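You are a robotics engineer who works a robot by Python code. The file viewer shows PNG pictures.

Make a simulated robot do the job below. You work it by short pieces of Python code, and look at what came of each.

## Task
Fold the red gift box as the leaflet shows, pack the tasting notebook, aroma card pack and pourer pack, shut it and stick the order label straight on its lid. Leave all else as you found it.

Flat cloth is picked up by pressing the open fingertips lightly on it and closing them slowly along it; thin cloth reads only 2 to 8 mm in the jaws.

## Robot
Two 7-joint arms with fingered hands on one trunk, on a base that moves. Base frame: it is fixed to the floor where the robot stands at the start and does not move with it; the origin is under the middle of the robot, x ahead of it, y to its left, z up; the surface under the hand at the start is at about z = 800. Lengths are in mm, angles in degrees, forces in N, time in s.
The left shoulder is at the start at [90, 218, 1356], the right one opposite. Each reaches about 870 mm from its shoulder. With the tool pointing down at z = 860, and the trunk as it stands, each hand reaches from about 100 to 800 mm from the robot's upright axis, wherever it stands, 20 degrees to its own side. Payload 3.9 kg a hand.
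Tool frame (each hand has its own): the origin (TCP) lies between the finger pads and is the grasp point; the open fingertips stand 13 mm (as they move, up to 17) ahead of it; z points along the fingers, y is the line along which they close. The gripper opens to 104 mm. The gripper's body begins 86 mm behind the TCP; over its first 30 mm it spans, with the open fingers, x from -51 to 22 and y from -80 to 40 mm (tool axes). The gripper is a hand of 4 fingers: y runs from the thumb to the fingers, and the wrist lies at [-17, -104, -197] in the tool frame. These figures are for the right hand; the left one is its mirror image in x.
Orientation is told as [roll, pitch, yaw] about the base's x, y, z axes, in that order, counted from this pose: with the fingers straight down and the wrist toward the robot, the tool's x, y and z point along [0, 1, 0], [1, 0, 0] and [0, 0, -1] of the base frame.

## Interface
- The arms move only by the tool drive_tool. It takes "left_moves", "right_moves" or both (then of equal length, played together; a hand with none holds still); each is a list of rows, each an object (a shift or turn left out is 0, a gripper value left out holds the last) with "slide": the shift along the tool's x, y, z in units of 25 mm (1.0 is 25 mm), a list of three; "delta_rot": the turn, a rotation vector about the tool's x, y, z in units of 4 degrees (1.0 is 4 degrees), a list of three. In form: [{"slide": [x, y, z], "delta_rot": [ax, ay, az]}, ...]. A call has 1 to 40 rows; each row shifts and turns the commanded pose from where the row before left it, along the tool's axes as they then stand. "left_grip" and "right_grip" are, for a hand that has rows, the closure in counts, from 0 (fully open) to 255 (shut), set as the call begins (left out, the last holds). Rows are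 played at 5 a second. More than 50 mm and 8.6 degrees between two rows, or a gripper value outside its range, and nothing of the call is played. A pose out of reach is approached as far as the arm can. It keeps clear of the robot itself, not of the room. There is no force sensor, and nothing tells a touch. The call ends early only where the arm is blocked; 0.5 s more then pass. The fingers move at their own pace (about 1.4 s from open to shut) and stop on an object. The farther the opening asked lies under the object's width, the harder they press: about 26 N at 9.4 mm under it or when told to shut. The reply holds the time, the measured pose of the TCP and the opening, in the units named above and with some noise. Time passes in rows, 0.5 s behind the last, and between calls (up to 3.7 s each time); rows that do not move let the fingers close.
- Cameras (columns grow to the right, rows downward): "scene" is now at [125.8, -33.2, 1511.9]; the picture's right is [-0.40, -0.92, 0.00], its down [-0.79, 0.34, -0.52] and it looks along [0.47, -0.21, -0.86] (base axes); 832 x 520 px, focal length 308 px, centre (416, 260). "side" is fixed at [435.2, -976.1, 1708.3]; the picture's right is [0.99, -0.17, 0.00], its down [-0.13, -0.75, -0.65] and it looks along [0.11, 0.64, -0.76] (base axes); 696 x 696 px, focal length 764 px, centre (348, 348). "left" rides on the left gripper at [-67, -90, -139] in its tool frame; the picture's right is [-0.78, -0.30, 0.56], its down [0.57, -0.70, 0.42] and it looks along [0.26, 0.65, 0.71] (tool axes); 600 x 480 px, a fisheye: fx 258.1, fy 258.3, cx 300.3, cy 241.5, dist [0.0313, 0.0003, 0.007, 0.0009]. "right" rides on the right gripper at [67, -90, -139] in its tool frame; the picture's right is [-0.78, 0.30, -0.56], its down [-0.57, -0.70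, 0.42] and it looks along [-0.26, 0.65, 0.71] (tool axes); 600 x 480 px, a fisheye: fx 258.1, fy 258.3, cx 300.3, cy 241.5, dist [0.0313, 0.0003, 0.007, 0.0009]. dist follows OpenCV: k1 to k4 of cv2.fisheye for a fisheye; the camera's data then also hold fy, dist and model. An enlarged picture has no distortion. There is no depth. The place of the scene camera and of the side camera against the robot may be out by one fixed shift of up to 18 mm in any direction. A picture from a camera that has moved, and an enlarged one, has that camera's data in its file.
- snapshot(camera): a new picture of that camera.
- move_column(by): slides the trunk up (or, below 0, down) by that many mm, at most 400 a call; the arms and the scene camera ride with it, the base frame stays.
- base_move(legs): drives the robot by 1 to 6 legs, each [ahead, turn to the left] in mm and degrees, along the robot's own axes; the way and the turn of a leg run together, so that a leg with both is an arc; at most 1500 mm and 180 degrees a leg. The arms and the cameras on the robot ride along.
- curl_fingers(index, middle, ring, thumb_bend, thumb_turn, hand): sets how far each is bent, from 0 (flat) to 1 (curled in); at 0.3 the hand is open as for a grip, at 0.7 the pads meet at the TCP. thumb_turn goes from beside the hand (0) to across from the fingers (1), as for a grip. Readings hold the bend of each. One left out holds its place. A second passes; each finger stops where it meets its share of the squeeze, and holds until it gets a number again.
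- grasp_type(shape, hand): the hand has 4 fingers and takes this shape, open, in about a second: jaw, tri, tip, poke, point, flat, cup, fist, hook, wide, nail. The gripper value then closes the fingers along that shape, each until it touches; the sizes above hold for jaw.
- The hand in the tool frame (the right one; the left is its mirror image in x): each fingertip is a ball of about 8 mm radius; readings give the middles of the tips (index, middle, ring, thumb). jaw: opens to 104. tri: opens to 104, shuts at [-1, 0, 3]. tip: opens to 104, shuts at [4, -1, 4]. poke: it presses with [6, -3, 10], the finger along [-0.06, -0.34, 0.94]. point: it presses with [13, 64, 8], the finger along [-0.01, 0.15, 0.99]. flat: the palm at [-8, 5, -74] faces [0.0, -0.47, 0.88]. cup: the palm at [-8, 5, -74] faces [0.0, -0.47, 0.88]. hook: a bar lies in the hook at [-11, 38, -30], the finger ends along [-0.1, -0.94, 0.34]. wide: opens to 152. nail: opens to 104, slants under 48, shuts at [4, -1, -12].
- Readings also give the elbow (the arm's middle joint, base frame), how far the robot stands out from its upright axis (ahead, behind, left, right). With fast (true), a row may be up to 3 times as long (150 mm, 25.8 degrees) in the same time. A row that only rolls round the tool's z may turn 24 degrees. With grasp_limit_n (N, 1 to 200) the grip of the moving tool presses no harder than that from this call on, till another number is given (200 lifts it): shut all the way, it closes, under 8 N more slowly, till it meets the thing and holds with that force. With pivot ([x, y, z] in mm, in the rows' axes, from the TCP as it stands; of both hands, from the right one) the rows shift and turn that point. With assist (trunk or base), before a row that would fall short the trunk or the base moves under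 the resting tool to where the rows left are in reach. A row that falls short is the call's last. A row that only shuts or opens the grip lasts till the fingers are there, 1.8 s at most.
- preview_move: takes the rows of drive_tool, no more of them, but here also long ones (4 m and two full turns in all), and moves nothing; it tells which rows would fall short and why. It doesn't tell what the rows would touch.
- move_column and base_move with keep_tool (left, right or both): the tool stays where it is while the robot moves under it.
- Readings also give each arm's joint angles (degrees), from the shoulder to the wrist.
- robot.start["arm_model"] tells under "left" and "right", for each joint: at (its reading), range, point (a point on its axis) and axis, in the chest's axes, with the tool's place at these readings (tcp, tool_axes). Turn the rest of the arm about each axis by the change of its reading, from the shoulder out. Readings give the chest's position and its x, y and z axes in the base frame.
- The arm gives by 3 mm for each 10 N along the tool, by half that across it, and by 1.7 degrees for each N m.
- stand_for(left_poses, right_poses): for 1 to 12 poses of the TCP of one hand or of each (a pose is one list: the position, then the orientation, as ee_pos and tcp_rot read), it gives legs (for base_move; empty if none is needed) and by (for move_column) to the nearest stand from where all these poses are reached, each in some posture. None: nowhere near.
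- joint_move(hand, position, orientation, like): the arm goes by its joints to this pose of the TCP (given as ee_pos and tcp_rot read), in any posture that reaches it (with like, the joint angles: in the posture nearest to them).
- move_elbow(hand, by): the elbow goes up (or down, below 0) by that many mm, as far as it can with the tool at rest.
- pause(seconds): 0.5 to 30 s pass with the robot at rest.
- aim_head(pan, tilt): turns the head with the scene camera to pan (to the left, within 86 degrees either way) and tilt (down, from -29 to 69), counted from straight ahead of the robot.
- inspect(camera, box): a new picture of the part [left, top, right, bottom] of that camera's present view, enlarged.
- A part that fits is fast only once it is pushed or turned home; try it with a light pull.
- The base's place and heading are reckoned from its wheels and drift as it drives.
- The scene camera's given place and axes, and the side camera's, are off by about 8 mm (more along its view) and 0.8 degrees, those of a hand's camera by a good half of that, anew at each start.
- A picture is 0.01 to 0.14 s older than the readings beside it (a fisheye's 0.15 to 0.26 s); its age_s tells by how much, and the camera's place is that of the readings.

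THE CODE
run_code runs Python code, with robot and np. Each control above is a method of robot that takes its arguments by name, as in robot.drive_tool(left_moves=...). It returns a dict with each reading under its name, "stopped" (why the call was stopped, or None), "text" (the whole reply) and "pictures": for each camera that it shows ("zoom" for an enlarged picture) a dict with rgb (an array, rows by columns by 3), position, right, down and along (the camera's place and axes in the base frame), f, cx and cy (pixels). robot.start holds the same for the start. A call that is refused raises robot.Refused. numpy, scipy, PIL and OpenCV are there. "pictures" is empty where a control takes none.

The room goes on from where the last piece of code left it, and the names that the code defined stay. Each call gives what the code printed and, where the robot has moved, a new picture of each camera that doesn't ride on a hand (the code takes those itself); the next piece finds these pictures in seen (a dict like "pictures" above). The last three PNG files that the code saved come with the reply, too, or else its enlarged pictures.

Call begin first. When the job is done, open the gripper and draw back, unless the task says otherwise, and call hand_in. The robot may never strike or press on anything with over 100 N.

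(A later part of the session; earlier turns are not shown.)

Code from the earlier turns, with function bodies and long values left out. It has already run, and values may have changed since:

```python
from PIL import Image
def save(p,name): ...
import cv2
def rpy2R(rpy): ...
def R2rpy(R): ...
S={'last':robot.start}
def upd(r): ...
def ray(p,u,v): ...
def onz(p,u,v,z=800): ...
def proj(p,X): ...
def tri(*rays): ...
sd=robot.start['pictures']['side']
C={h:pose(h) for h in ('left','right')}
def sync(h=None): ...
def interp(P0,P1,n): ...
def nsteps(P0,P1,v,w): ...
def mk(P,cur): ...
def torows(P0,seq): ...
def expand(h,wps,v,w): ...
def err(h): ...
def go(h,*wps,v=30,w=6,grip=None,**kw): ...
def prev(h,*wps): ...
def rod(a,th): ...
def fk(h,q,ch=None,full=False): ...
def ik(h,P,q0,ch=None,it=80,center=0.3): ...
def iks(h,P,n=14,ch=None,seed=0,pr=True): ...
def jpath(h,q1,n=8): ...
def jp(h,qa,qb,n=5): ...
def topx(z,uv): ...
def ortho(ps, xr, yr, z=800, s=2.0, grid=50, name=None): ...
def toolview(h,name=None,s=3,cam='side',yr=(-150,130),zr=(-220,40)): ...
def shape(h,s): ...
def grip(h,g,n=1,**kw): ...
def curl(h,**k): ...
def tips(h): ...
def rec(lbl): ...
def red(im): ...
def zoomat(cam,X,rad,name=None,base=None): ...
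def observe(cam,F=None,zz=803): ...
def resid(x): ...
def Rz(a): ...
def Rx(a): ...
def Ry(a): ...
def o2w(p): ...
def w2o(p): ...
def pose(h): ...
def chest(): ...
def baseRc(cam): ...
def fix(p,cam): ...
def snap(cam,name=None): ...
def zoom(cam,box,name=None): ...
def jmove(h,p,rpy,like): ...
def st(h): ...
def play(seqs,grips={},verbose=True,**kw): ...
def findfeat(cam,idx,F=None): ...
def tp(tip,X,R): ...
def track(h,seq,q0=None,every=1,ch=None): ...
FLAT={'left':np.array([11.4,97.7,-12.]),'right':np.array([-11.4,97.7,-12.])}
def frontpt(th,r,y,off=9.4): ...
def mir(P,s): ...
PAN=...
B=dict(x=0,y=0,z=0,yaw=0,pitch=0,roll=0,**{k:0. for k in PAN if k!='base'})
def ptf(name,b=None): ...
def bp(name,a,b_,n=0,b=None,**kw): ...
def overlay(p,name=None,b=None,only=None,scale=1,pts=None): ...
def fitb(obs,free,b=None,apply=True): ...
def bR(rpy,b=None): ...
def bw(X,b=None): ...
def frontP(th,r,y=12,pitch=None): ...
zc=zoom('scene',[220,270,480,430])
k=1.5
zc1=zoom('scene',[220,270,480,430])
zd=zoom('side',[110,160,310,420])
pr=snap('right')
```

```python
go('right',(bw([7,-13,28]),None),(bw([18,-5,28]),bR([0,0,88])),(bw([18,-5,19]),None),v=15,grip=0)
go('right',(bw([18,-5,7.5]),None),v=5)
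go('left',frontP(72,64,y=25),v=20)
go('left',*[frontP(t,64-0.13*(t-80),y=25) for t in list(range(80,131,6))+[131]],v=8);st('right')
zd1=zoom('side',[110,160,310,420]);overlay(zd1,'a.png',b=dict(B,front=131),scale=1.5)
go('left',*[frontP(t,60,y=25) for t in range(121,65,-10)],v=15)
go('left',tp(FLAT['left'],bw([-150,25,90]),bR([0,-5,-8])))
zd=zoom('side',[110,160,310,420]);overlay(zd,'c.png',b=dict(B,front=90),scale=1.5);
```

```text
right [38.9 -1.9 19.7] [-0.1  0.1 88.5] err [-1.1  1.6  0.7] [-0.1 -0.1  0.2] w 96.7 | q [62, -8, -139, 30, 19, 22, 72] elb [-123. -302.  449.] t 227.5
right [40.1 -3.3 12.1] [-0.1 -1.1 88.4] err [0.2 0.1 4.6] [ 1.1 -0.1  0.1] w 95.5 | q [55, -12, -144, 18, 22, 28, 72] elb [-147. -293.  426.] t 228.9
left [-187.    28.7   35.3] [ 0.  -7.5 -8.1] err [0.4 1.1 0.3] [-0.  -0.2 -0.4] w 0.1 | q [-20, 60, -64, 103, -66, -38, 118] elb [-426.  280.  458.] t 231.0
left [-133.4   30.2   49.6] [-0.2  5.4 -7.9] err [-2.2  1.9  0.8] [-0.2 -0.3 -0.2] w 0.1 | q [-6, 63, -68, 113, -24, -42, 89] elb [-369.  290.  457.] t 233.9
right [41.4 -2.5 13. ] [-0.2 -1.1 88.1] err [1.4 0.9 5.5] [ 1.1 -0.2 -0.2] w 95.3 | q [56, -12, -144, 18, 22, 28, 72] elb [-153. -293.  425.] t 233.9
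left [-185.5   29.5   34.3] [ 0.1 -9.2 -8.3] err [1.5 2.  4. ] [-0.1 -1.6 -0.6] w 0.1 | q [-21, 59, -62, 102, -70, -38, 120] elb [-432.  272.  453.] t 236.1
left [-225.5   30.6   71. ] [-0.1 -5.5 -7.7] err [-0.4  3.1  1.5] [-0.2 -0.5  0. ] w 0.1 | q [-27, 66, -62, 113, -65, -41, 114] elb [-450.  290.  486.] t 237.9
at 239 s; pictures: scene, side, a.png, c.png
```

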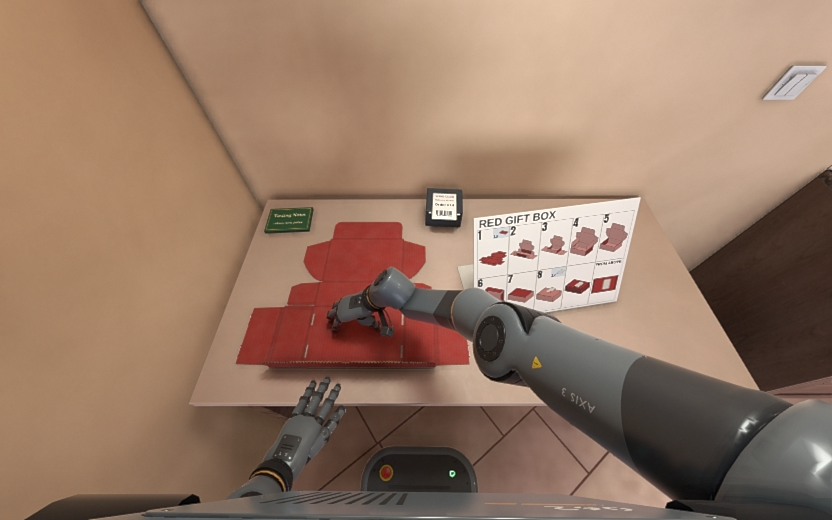

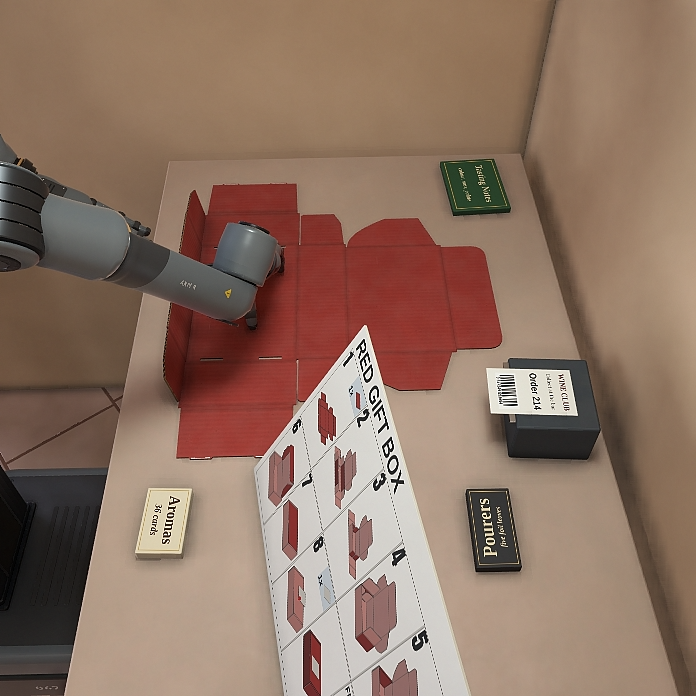

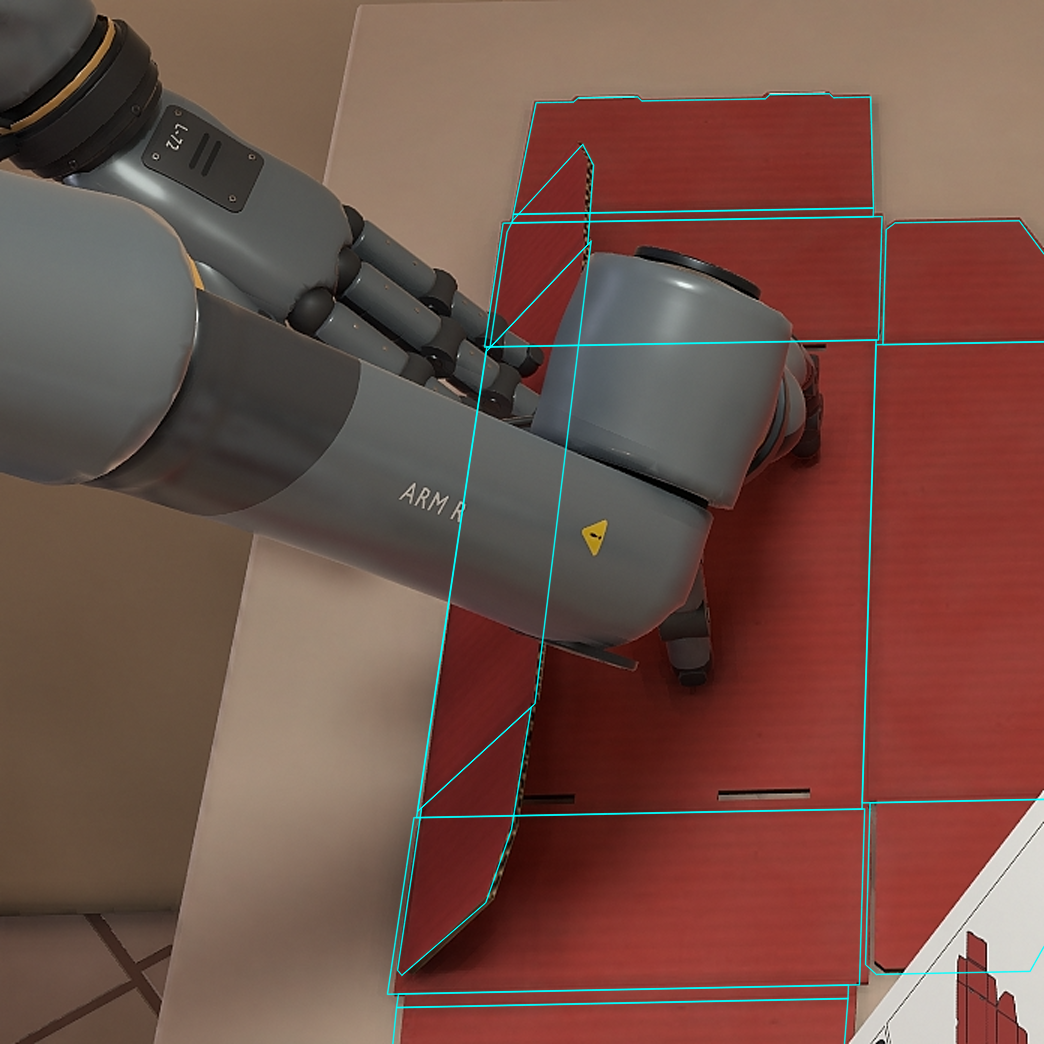

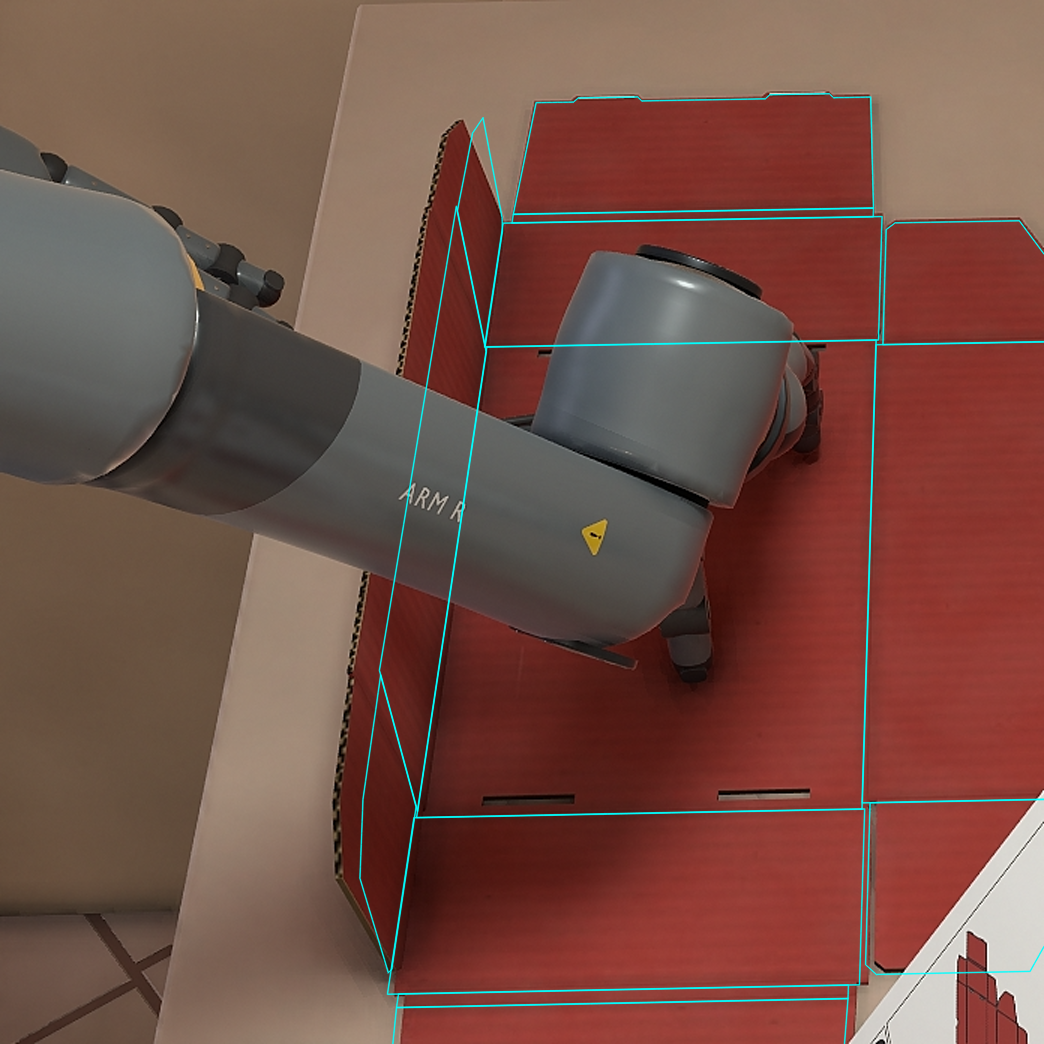

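```python
fitb([(zd,(462/k,121/k),('feL',-147.5,208.5,0)),(zd,(339/k,877/k),('feR',-147.5,-208.5,0)),(zd,(536/k,101/k),('inL',-78.5,299,1.4)),(zd,(871/k,96/k),('inL',78.5,299,1.4)),(zd,(483/k,797/k),('base',-62,-122.5,1.4)),(zd,(810/k,789/k),('base',62,-122.5,1.4))],['x','y','yaw','front'])
def scan(p,key,pan,seg,lo,hi,step=0.25):
    # find the angle at which a panel's cut edge (bright flutes) lies on the model segment
    im=p['rgb'].astype(np.float32);g=cv2.GaussianBlur(np.abs(cv2.Laplacian(cv2.GaussianBlur(im[...,1],(0,0),0.8),cv2.CV_32F)),(0,0),1.5)
    best=[]
    for a in np.arange(lo,hi,step):
        P=np.linspace(bp(pan,*seg[0],**{key:a}),bp(pan,*seg[1],**{key:a}),80);uv=proj(p,P).astype(np.float32)
        best.append((float(np.mean(cv2.remap(g,uv[None,:,0],uv[None,:,1],cv2.INTER_LINEAR))),a))
    return max(best)[1]
def mfront(): return scan(zoom('side',[110,160,310,420]),'front','front',[(-165.5,128),(-165.5,40)],60,120)
print(scan(zd,'front','front',[(-165.5,128),(-165.5,40)],60,120),mfront())
upd(robot.pause(seconds=10));print('after 10 s',mfront())
go('left',frontP(72,64,y=25),v=20)
go('left',*[frontP(t,64-0.13*(t-80),y=25) for t in list(range(80,151,7))],v=8);st('right')
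upd(robot.pause(seconds=4))
zd1=zoom('side',[110,160,310,420]);overlay(zd1,'a.png',b=dict(B,front=150),scale=1.5)
go('left',*[frontP(t,64-0.13*(t-80),y=25) for t in range(143,70,-7)],v=8)
print(mfront())
go('left',tp(FLAT['left'],bw([-150,25,90]),bR([0,-5,-8])))
print(mfront());upd(robot.pause(seconds=5));print(mfront())
zd=zoom('side',[110,160,310,420]);overlay(zd,'c.png',b=dict(B,front=90),scale=1.5);
```

```text
{'x': 23.8, 'y': 1.3, 'yaw': 0.5, 'front': 81.0} res [0.5 1.3 0.3 1.  0.1 0.4]
80.0 80.0
after 10 s 80.25
left [-184.3   27.6   35.1] [-0.1 -7.7 -7.9] err [1.3 1.1 0.1] [-0.1 -0.4 -0.5] w 0.1 | q [-22, 59, -61, 103, -67, -37, 117] elb [-436.  277.  452.] t 253.0
left [-119.6   25.2   46.4] [-0.2  8.6 -7.9] err [-2.6 -2.2  4.3] [-0.4 -1.4 -0.4] w 0.1 | q [-2, 61, -69, 112, -15, -44, 83] elb [-357.  287.  453.] t 256.4
right [42.2 -3.6 14. ] [-0.3 -1.2 87.7] err [ 2.2 -0.2  6.5] [ 1.2 -0.3 -0.6] w 94.9 | q [55, -12, -144, 18, 22, 28, 72] elb [-151. -292.  424.] t 256.4
left [-184.3   28.    37.1] [-0.1 -7.4 -7.9] err [0.7 1.5 0.4] [-0.1 -0.3 -0.5] w 0.1 | q [-22, 59, -60, 104, -66, -37, 115] elb [-441.  276.  455.] t 265.8
112.75
left [-222.9   28.    72. ] [-0.2 -5.3 -7.9] err [0.5 1.8 2.5] [-0.2 -0.3 -0.5] w 0.1 | q [-29, 65, -60, 113, -65, -40, 113] elb [-458.  289.  489.] t 267.5
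112.75
112.75
at 274 s; pictures: scene, side, a.png, c.png
```

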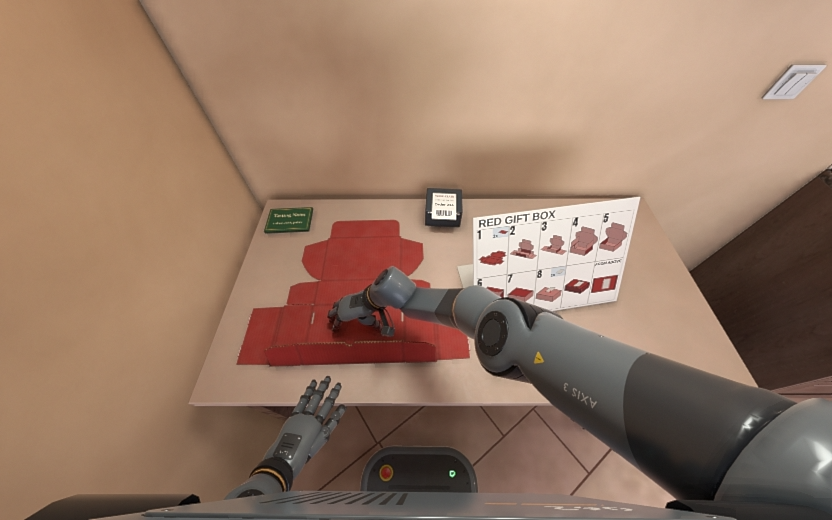

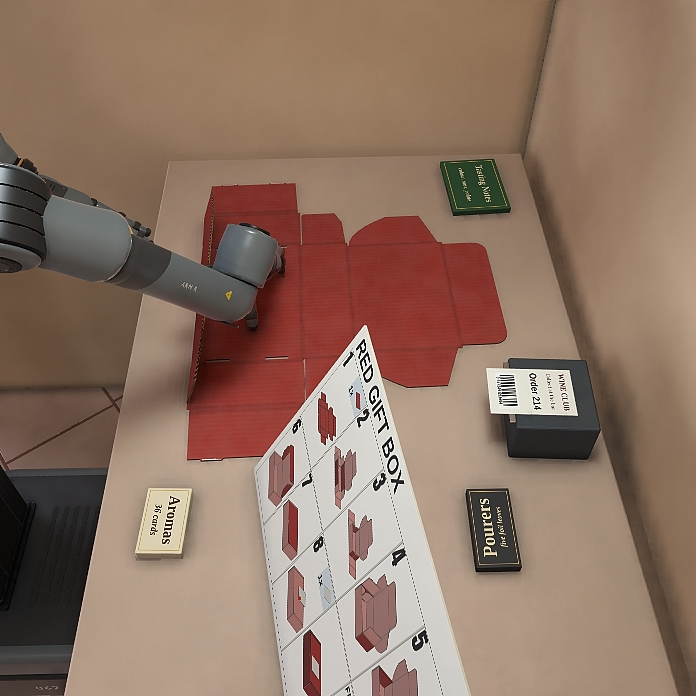

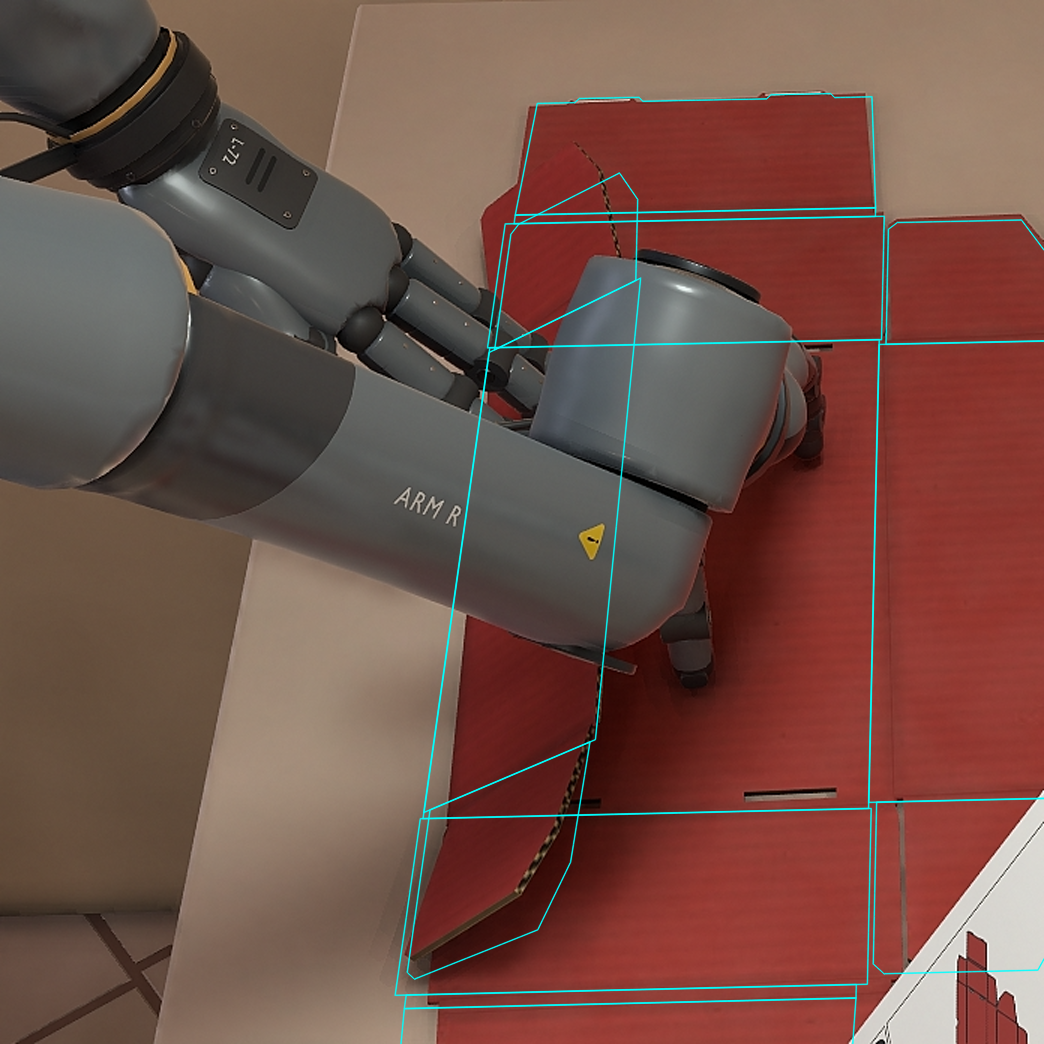

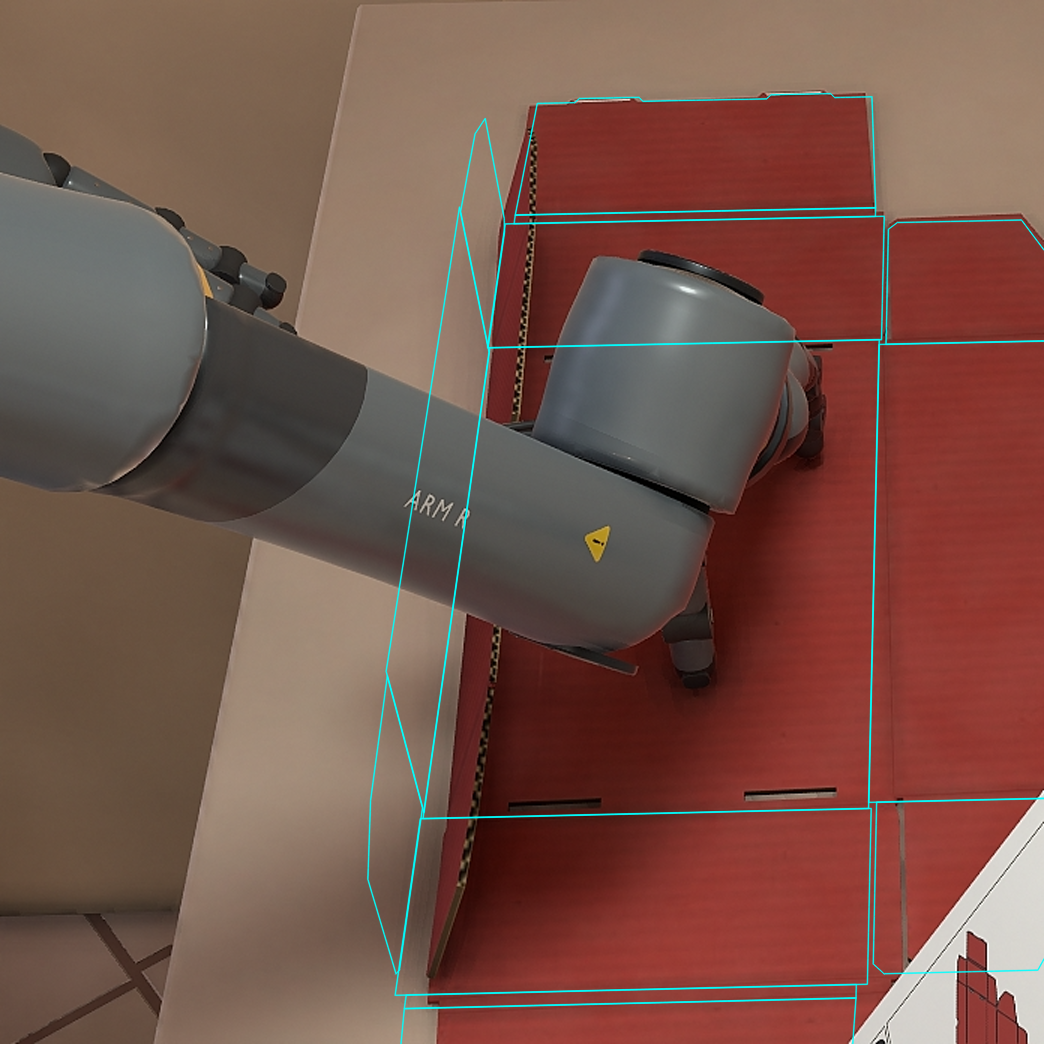

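```python
go('left',tp(FLAT['left'],[-130,160,230],[0,-5,-15]))
go('right',(C['right'][0]+[0,0,40],None),([10,-80,190],[0,0,55]),([-60,-130,230],[0,0,30]),v=25)
r=upd(robot.move_column(by=-70));sync();st('left');st('right')
zd=zoom('side',[130,160,370,420]);overlay(zd,'a.png',b=dict(B,front=110),scale=1.5)
zc=zoom('scene',[200,220,500,420]);overlay(zc,'b.png',b=dict(B,front=110),scale=1.5);
```

```text
left [-226.6  175.1  209.7] [  0.   -5.4 -15.3] err [-0.6  1.2  0.2] [-0.1 -0.4 -0.3] w 0.1 | q [-38, 122, -49, 128, -86, -43, 167] elb [-323.  304.  729.] t 278.4
right [ -60.  -128.8  231.2] [-0.1  0.1 30.1] err [-0.   1.2  1.2] [-0.1  0.   0.1] w 95.1 | q [80, 39, -118, 129, 10, -64, 110] elb [ -59. -490.  592.] t 281.9
left [-223.8  176.3  140.8] [ -0.   -5.3 -15.4] err [0. 0. 0.] [0. 0. 0.] w 0.1 | q [-38, 122, -49, 127, -86, -43, 166] elb [-320.  306.  660.] t 283.6
right [ -58.4 -131.2  162. ] [-0.1  0.2 30.3] err [0. 0. 0.] [0. 0. 0.] w 95.1 | q [81, 39, -119, 129, 11, -63, 111] elb [ -61. -489.  525.] t 283.6
at 285 s; pictures: scene, side, a.png, b.png
```

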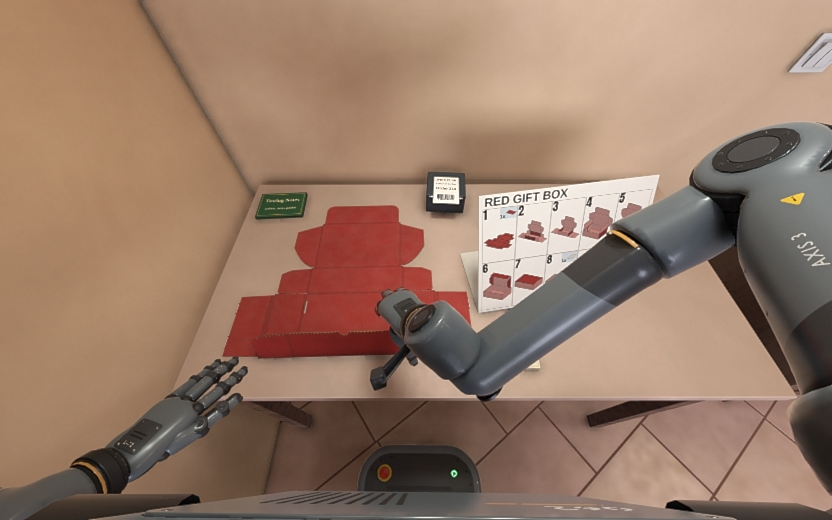

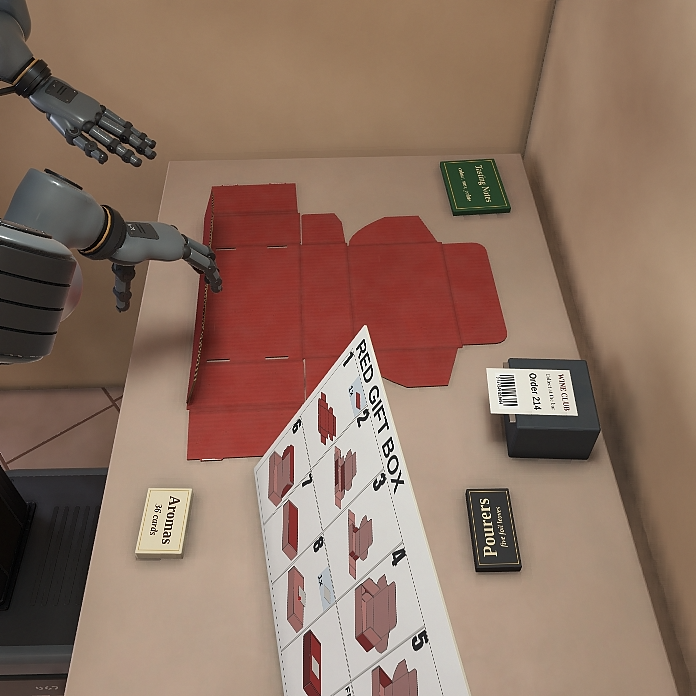

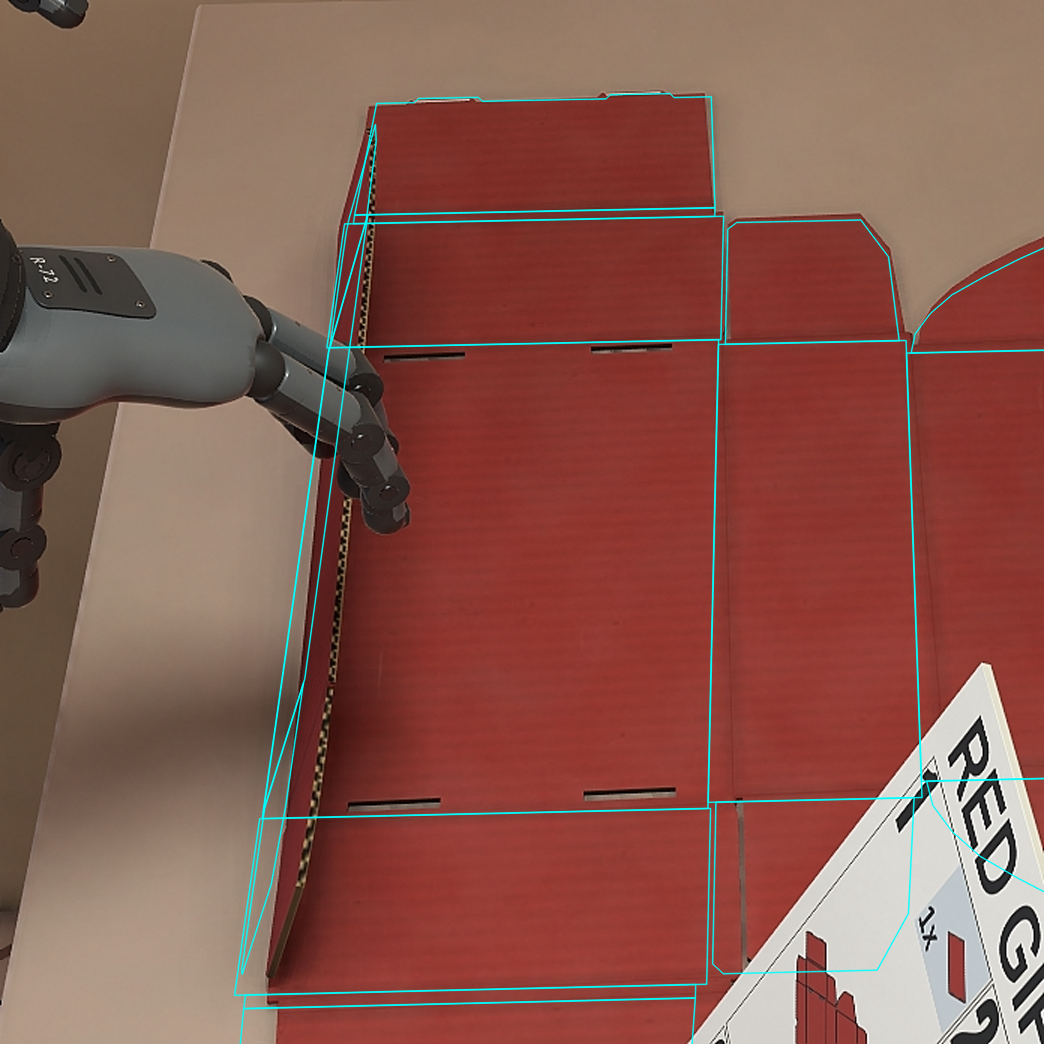

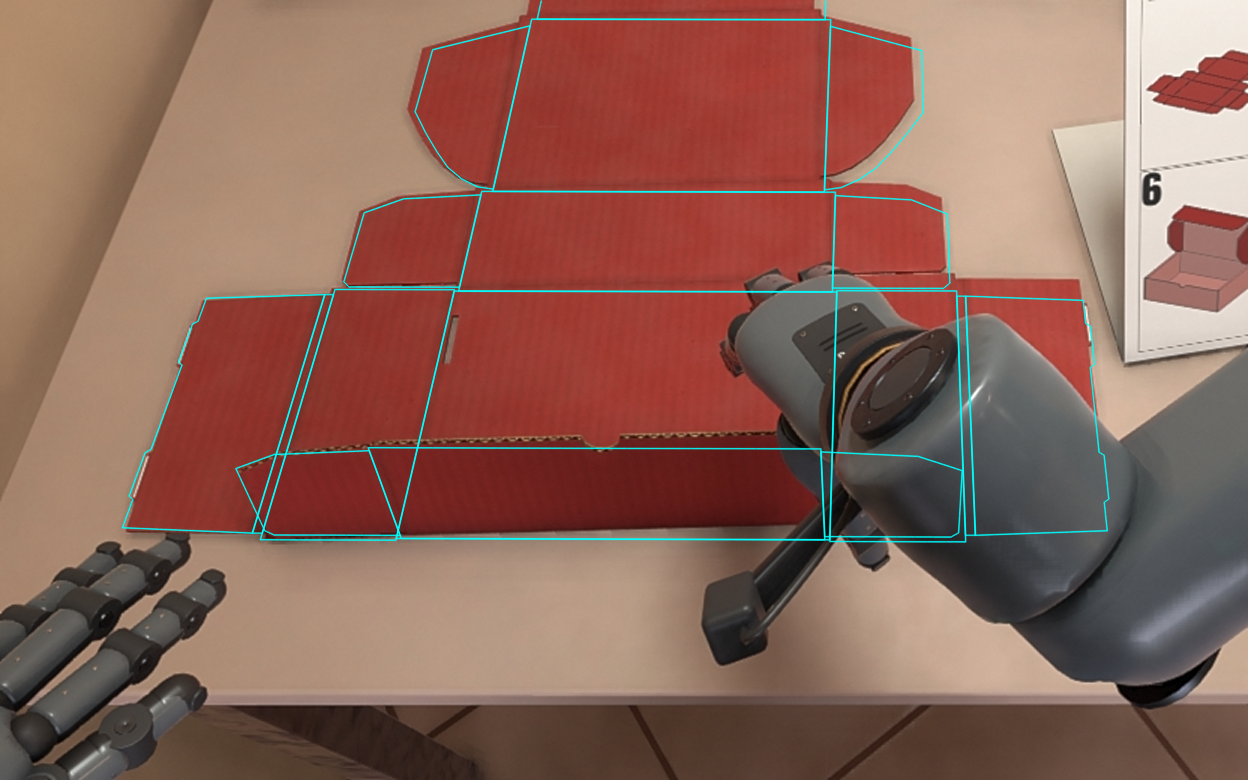

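```python
fitb([(zd,(370/k,105/k),('inL',-78.5,299,1.4)),(zd,(704/k,94/k),('inL',78.5,299,1.4)),(zd,(349/k,803/k),('base',-62,-122.5,1.4)),(zd,(675/k,788/k),('base',62,-122.5,1.4)),(zd,(301/k,886/k),('feR',-147.5,-208.5,0)),(zc,(582/k,437/k),('front',-165.5,10,0)),(zc,(619/k,437/k),('front',-165.5,-10,0))],['x','y','yaw','front'])
def pinchF(th,y=-38,r=58,dp=0,b=None):
    b=dict(b or B);b['front']=th
    return (bp('front',-84.5-r,y,0,b=b),Rz(b['yaw'])@rpy2R([0,th-90+dp,0]))
P=pinchF(B['front'],dp=-5)
Pa=(P[0]-P[1][:,2]*55,P[1])
track('right',expand('right',[Pa,P,pinchF(75)],30,8),every=3);
prev('right',Pa,P,pinchF(75));
```

```text
{'x': 30.2, 'y': 0.1, 'yaw': 2.2, 'front': 109.4} res [0.2 0.9 0.3 0.2 1.6 0.8 0.8]
0 [  72.   34. -109.  123.   19.  -69.  106.] e0 mg21 el [ -64. -481.  480.] wr [-125. -162.  352.]
3 [ 58.  15. -91.  98.  32. -82. 102.] e0 mg33 el [ -92. -402.  392.] wr [-72. -59. 326.]
6 [ 43.  11. -93.  92.  11. -82. 102.] e0 mg33 el [-143. -402.  333.] wr [-121.  -61.  264.]
9 [ 23.   8. -93.  87. -30. -85. 102.] e0 mg30 el [-235. -404.  275.] wr [-219.  -64.  220.]
every row is in reach
right fingertips at the last pose, as now bent (base frame): [[372.0, -106.0, 869.0], [372.0, -129.0, 869.0], [367.0, -153.0, 872.0], [257.0, -104.0, 841.0]]
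at 288 s; pictures: scene, side
```

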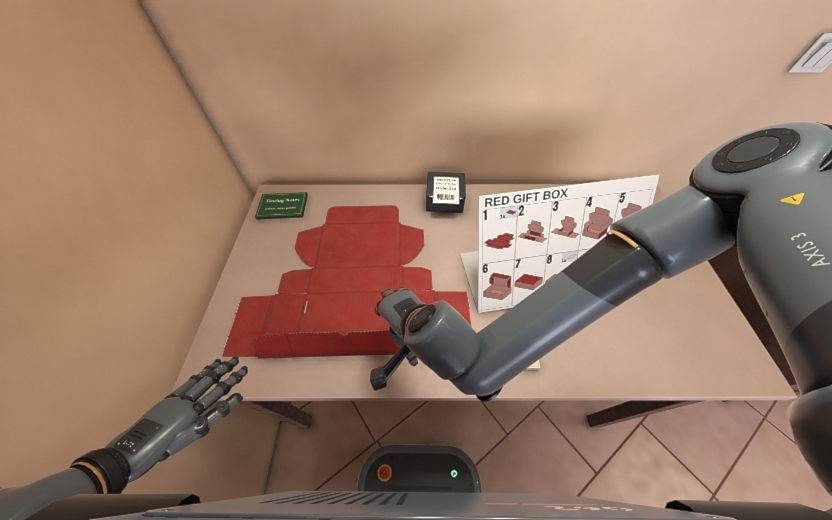

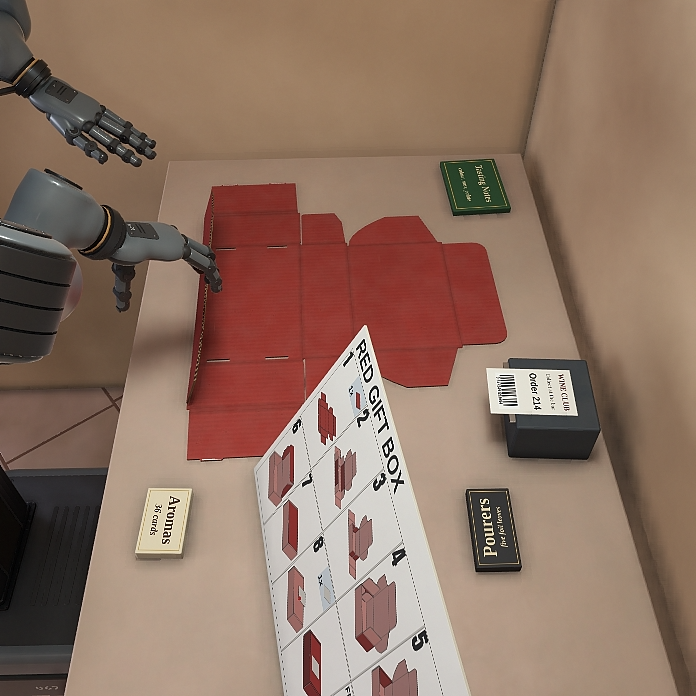

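```python
go('right',Pa,grip=130); go('right',P,v=15)
grip('right',255,n=2,grasp_limit_n=15);st('right');print(S['last']['right_fingertips'])
B2=dict(B,x=-35,yaw=1.0)
go('right',pinchF(B['front'],dp=-5,b=B2),v=12)
B.update(B2)
go('right',*[pinchF(t,dp=-5) for t in (104,98,92,86,82)],w=3)
zd=zoom('side',[90,160,330,420]);overlay(zd,'a.png',b=dict(B,front=82),scale=1.5)
grip('right',150,n=2)
zd=zoom('side',[90,160,330,420]);overlay(zd,'b.png',b=dict(B,front=90),scale=1.5);
```

```text
right [-21.  -37.3 107. ] [ 0.1 14.5  2.3] err [-1.1  2.5 -2.4] [0.1 0.1 0.1] w 50.6 | q [75, 14, -104, 100, 45, -71, 115] elb [ -55. -377.  465.] t 291.4
right [-34.1 -38.1  54.4] [ 0.1 14.4  2.4] err [-0.6  2.2 -1.7] [0.1 0.  0.2] w 50.6 | q [70, 10, -109, 93, 40, -67, 117] elb [ -69. -363.  439.] t 292.6
right [-33.8 -38.2  54.5] [ 0.1 14.4  2.4] err [-0.3  2.1 -1.6] [0.1 0.  0.2] w 0.0 | q [70, 10, -109, 93, 40, -67, 117] elb [ -69. -363.  439.] t 295.4
[[7.4, 4.9, 4.5], [-10.6, 4.5, 3.8], [-30.3, 4.6, -0.1], [-0.3, -10.1, 3.4]]
right [-101.8  -36.8   55.4] [ 0.4 14.2  0.9] err [-2.3  2.2 -0.7] [ 0.4 -0.2 -0.2] w 0.0 | q [68, 9, -111, 101, 36, -75, 126] elb [ -75. -360.  423.] t 297.0
right [-126.8  -39.1   57.7] [  0.  -13.    1.1] err [ 0.1  0.3 -1.1] [ 0.  -0.   0.1] w 0.0 | q [58, -1, -122, 97, 9, -99, 138] elb [-118. -334.  369.] t 299.8
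at 302 s; pictures: scene, side, a.png, b.png
```

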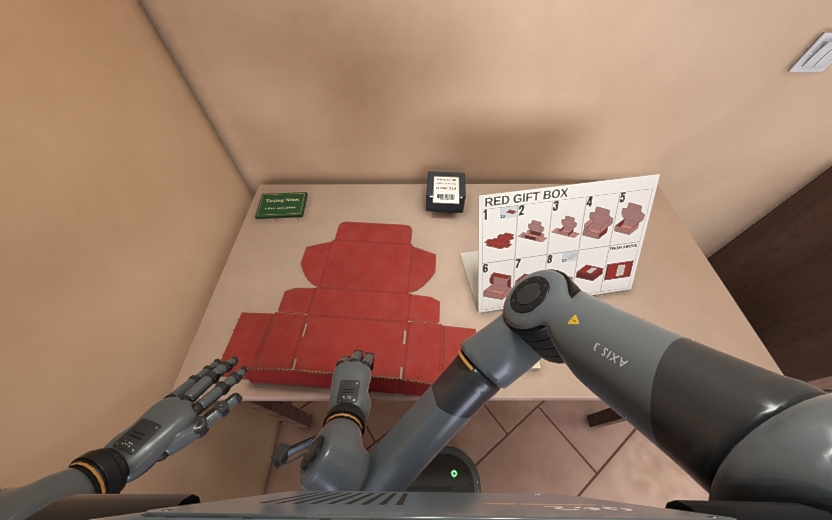

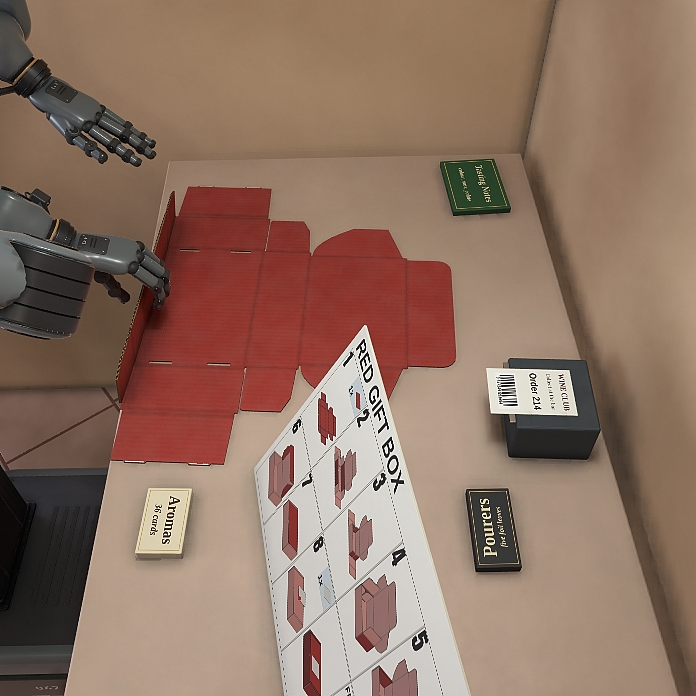

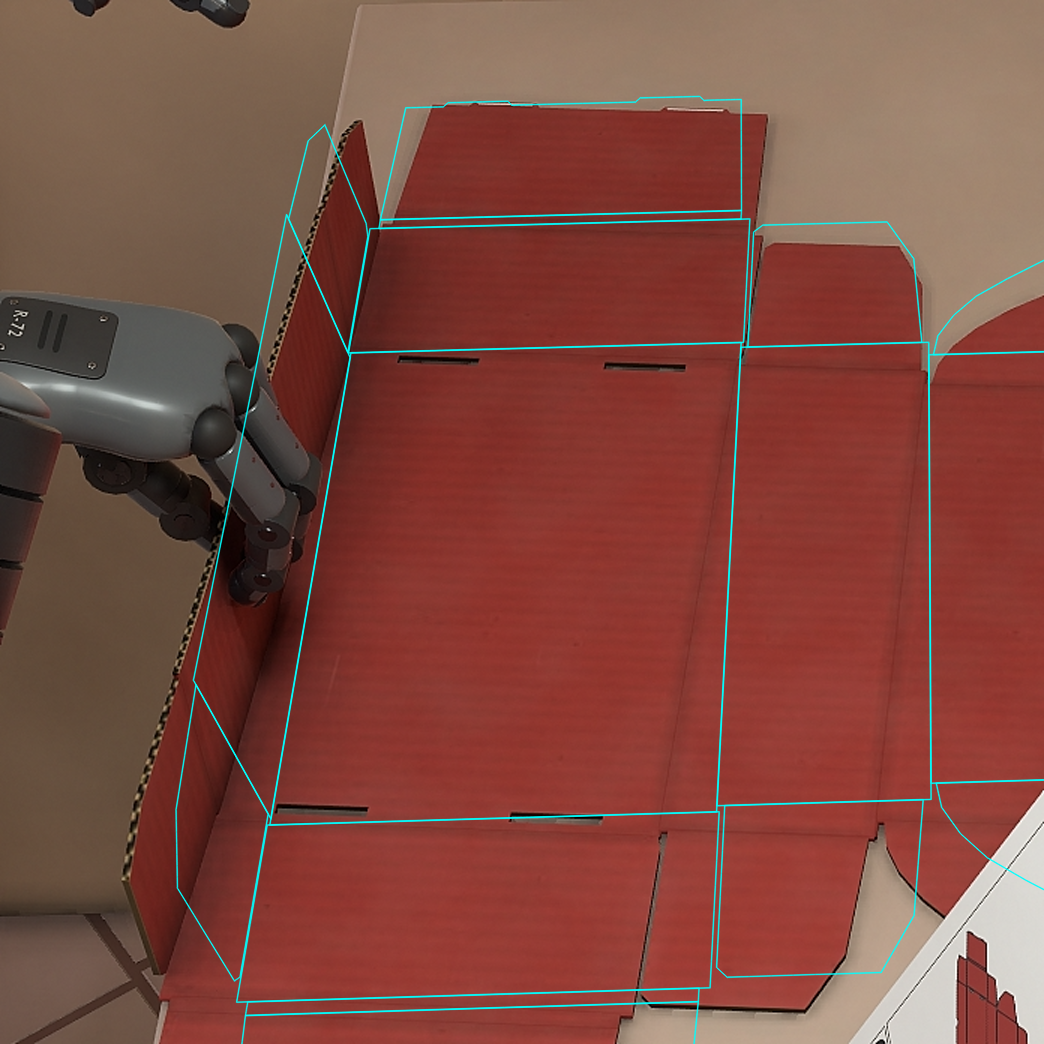

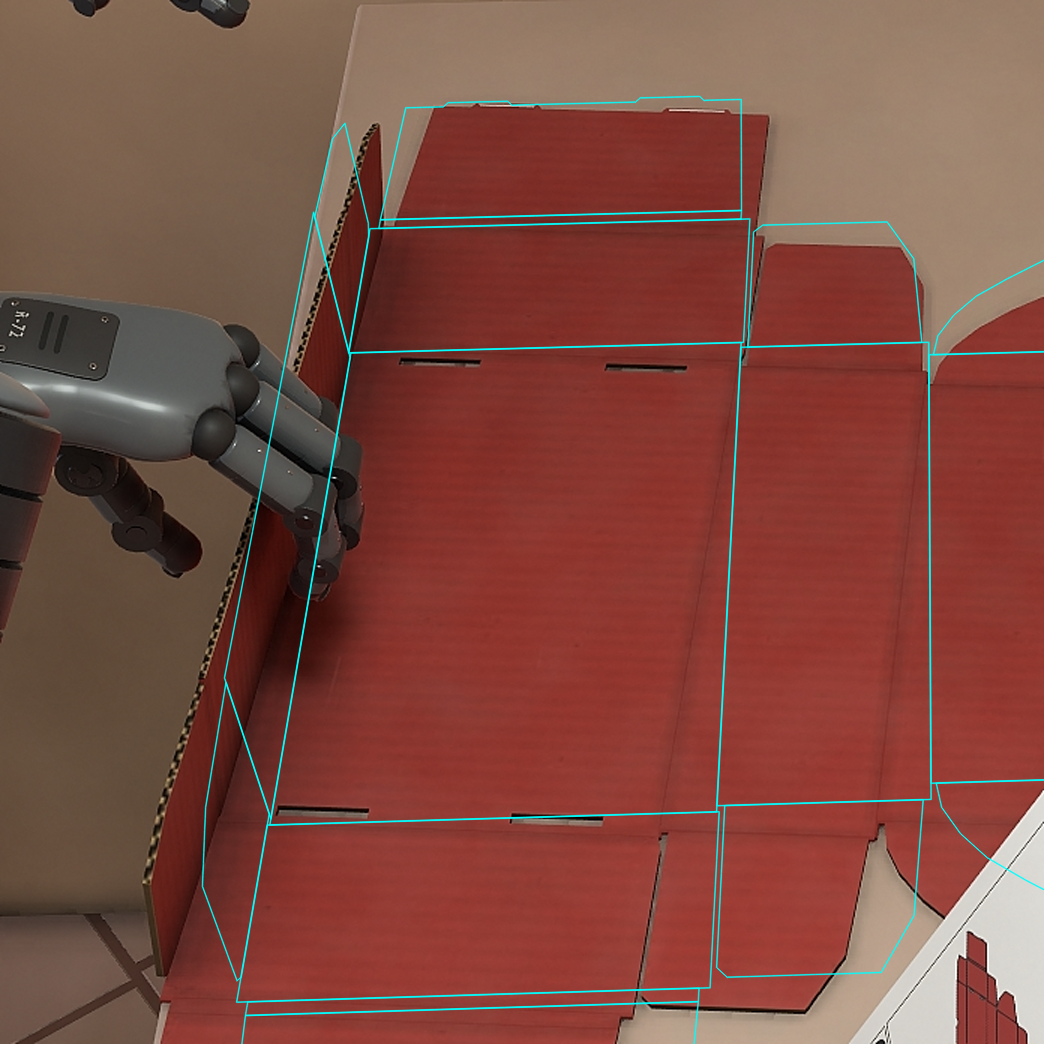

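```python
fitb([(zd,(435/k,106/k),('inL',-78.5,299,1.4)),(zd,(769/k,115/k),('inL',78.5,299,1.4)),(zd,(278/k,807/k),('base',-62,-122.5,1.4)),(zd,(603/k,816/k),('base',62,-122.5,1.4)),(zd,(147/k,882/k),('feR',-147.5,-208.5,0)),(zd,(377/k,124/k),('feL',-147.5,208.5,0))],['x','y','yaw','front'])
s=snap('scene');d=snap('side')
items={'aroma':([(148,488),(193,488),(183,553),(135,553)],20),'note':([(440,160),(494,158),(510,207),(452,210)],15),'pour':([(466,488),(509,488),(521,566),(475,567)],15)}
for n,(uv,zz) in items.items(): print(n,np.array([onz(d,*u,zz) for u in uv]).round().tolist())
def topview(bs,name,extra=[]):
    im=np.full((1000,1100,3),255,np.uint8);f=lambda P:np.int32(np.c_[(470-np.array(P)[:,1]),(600-np.array(P)[:,0])])
    cv2.polylines(im,[f([(-150,380),(543,386),(560,-630),(-138,-630)])],True,(0,0,0),1)
    cv2.line(im,(33,0),(33,1000),(0,0,0),3)
    cv2.polylines(im,[f([(57,-318),(251,-291),(330,-720),(135,-749)])],True,(0,0,255),1)
    for n,(uv,zz) in items.items(): cv2.polylines(im,[f([onz(d,*u,zz) for u in uv])],True,(0,128,0),1)
    for j,b in enumerate(bs):
        for kk in PAN:
            R,t=ptf(kk,b);P=np.array(PAN[kk][3],float);P=np.c_[P,np.zeros(len(P))]@R.T+t
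            cv2.polylines(im,[f(P)],True,[(255,0,0),(255,150,0),(150,0,200),(0,150,200)][j%4],1)
    Image.fromarray(im).save(name)
topview([dict(B),dict(B,x=-30,y=0,yaw=30),dict(B,x=-30,y=-10,yaw=60),dict(B,x=-42,y=-20,yaw=90)],'a.png')
```

```text
{'x': -44.9, 'y': -6.1, 'yaw': -3.6, 'front': 96.6} res [0.5 0.6 0.5 0.3 1.4 0.3]
aroma [[-78.0, -355.0, 20.0], [-19.0, -356.0, 20.0], [-21.0, -447.0, 20.0], [-81.0, -446.0, 20.0]]
note [[373.0, 350.0, 15.0], [478.0, 354.0, 15.0], [486.0, 209.0, 15.0], [381.0, 203.0, 15.0]]
pour [[341.0, -360.0, 15.0], [398.0, -361.0, 15.0], [396.0, -469.0, 15.0], [339.0, -470.0, 15.0]]
at 302 s; pictures: a.png
```

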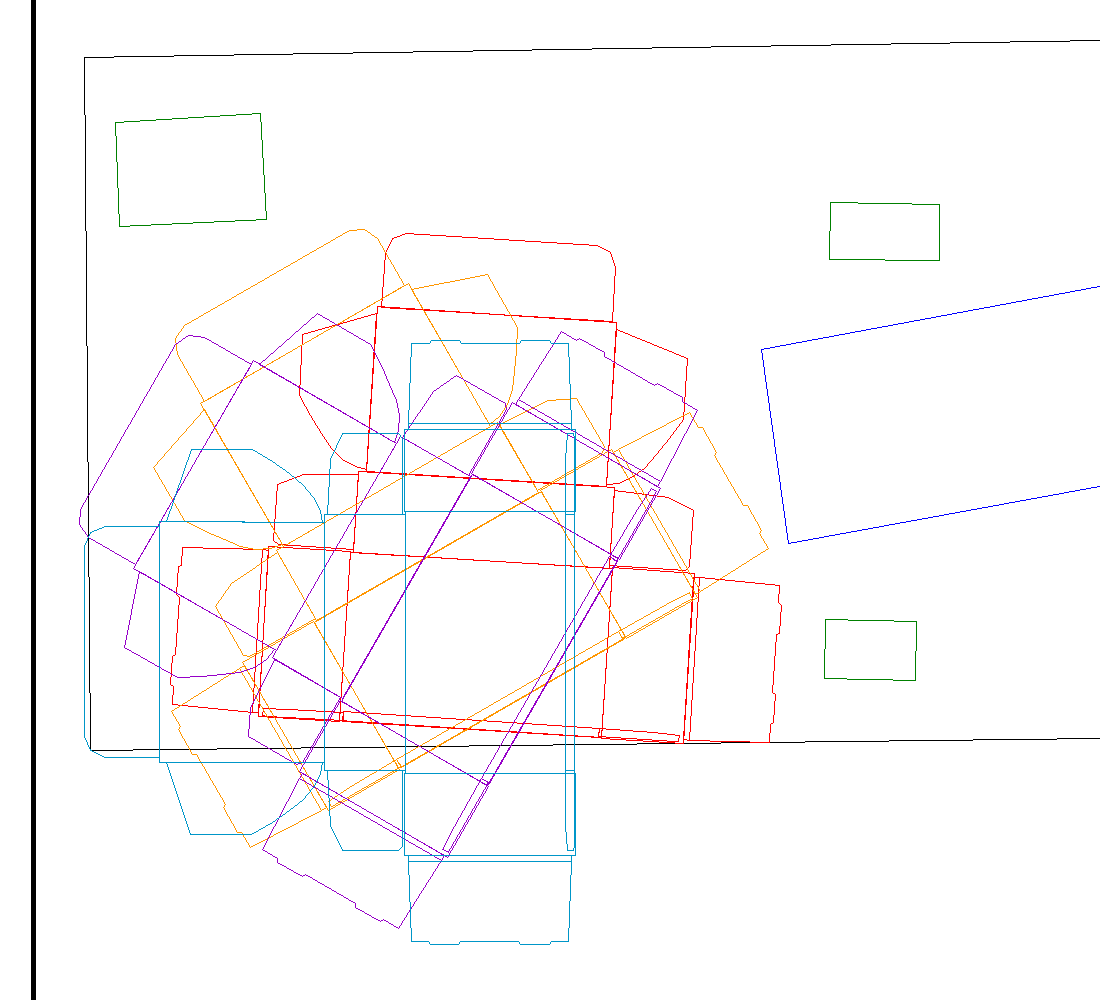

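```python
go('right',pinchF(B['front'],dp=-3),v=10)
grip('right',255,n=2,grasp_limit_n=30)
go('right',*[pinchF(t,dp=-3+(B['front']-t)*0.3) for t in (92,86,80,75)],w=3)
go('right',pinchF(82,dp=1),pinchF(88,dp=0),w=3)
grip('right',150,n=2)
zd=zoom('side',[90,160,330,420]);overlay(zd,'a.png',b=dict(B,front=90),scale=1.5)
pl=snap('left','b.png')
s0=fix(sd,'side')
for zz in (-520,-480): print(zz,[ (w2o(onz(s0,*uv,zz))).round() for uv in [(57,430),(48,520)]])
print([w2o(ray(s0,*uv)[0]+ray(s0,*uv)[1]*t).round() for uv in [(0,335),(57,430)] for t in (1300,1500,1700,1900)])
```

```text
right [-124.9  -38.1   58.8] [ 0.3  3.4 -3.7] err [ 0.1  0.9 -0.2] [ 0.3 -0.2 -0.1] w 41.7 | q [58, 5, -112, 101, 20, -91, 132] elb [-107. -360.  377.] t 302.6
right [-146.6  -35.9   58.6] [  0.4 -11.9  -3.6] err [0.  1.8 1.2] [ 0.4 -0.4  0.1] w 0.0 | q [52, -2, -120, 95, 8, -103, 138] elb [-136. -332.  349.] t 306.7
right [-134.8  -37.    58.8] [ 0.2 -2.2 -3.6] err [-1.1  1.6 -0.6] [ 0.2 -0.2  0. ] w 0.0 | q [54, 3, -113, 99, 13, -96, 132] elb [-123. -354.  354.] t 308.0
-520 [array([-51.,  93., 281.]), array([ -54., -131.,  281.])]
-480 [array([-38.,  63., 321.]), array([ -40., -154.,  321.])]
[array([  31., -107.,  817.]), array([-31.,  25., 680.]), array([-93., 156., 543.]), array([-154.,  288.,  405.]), array([  91., -217.,  701.]), array([  39., -103.,  546.]), array([-14.,  12., 391.]), array([-67., 127., 235.])]
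at 310 s; pictures: scene, side, a.png, b.png
```

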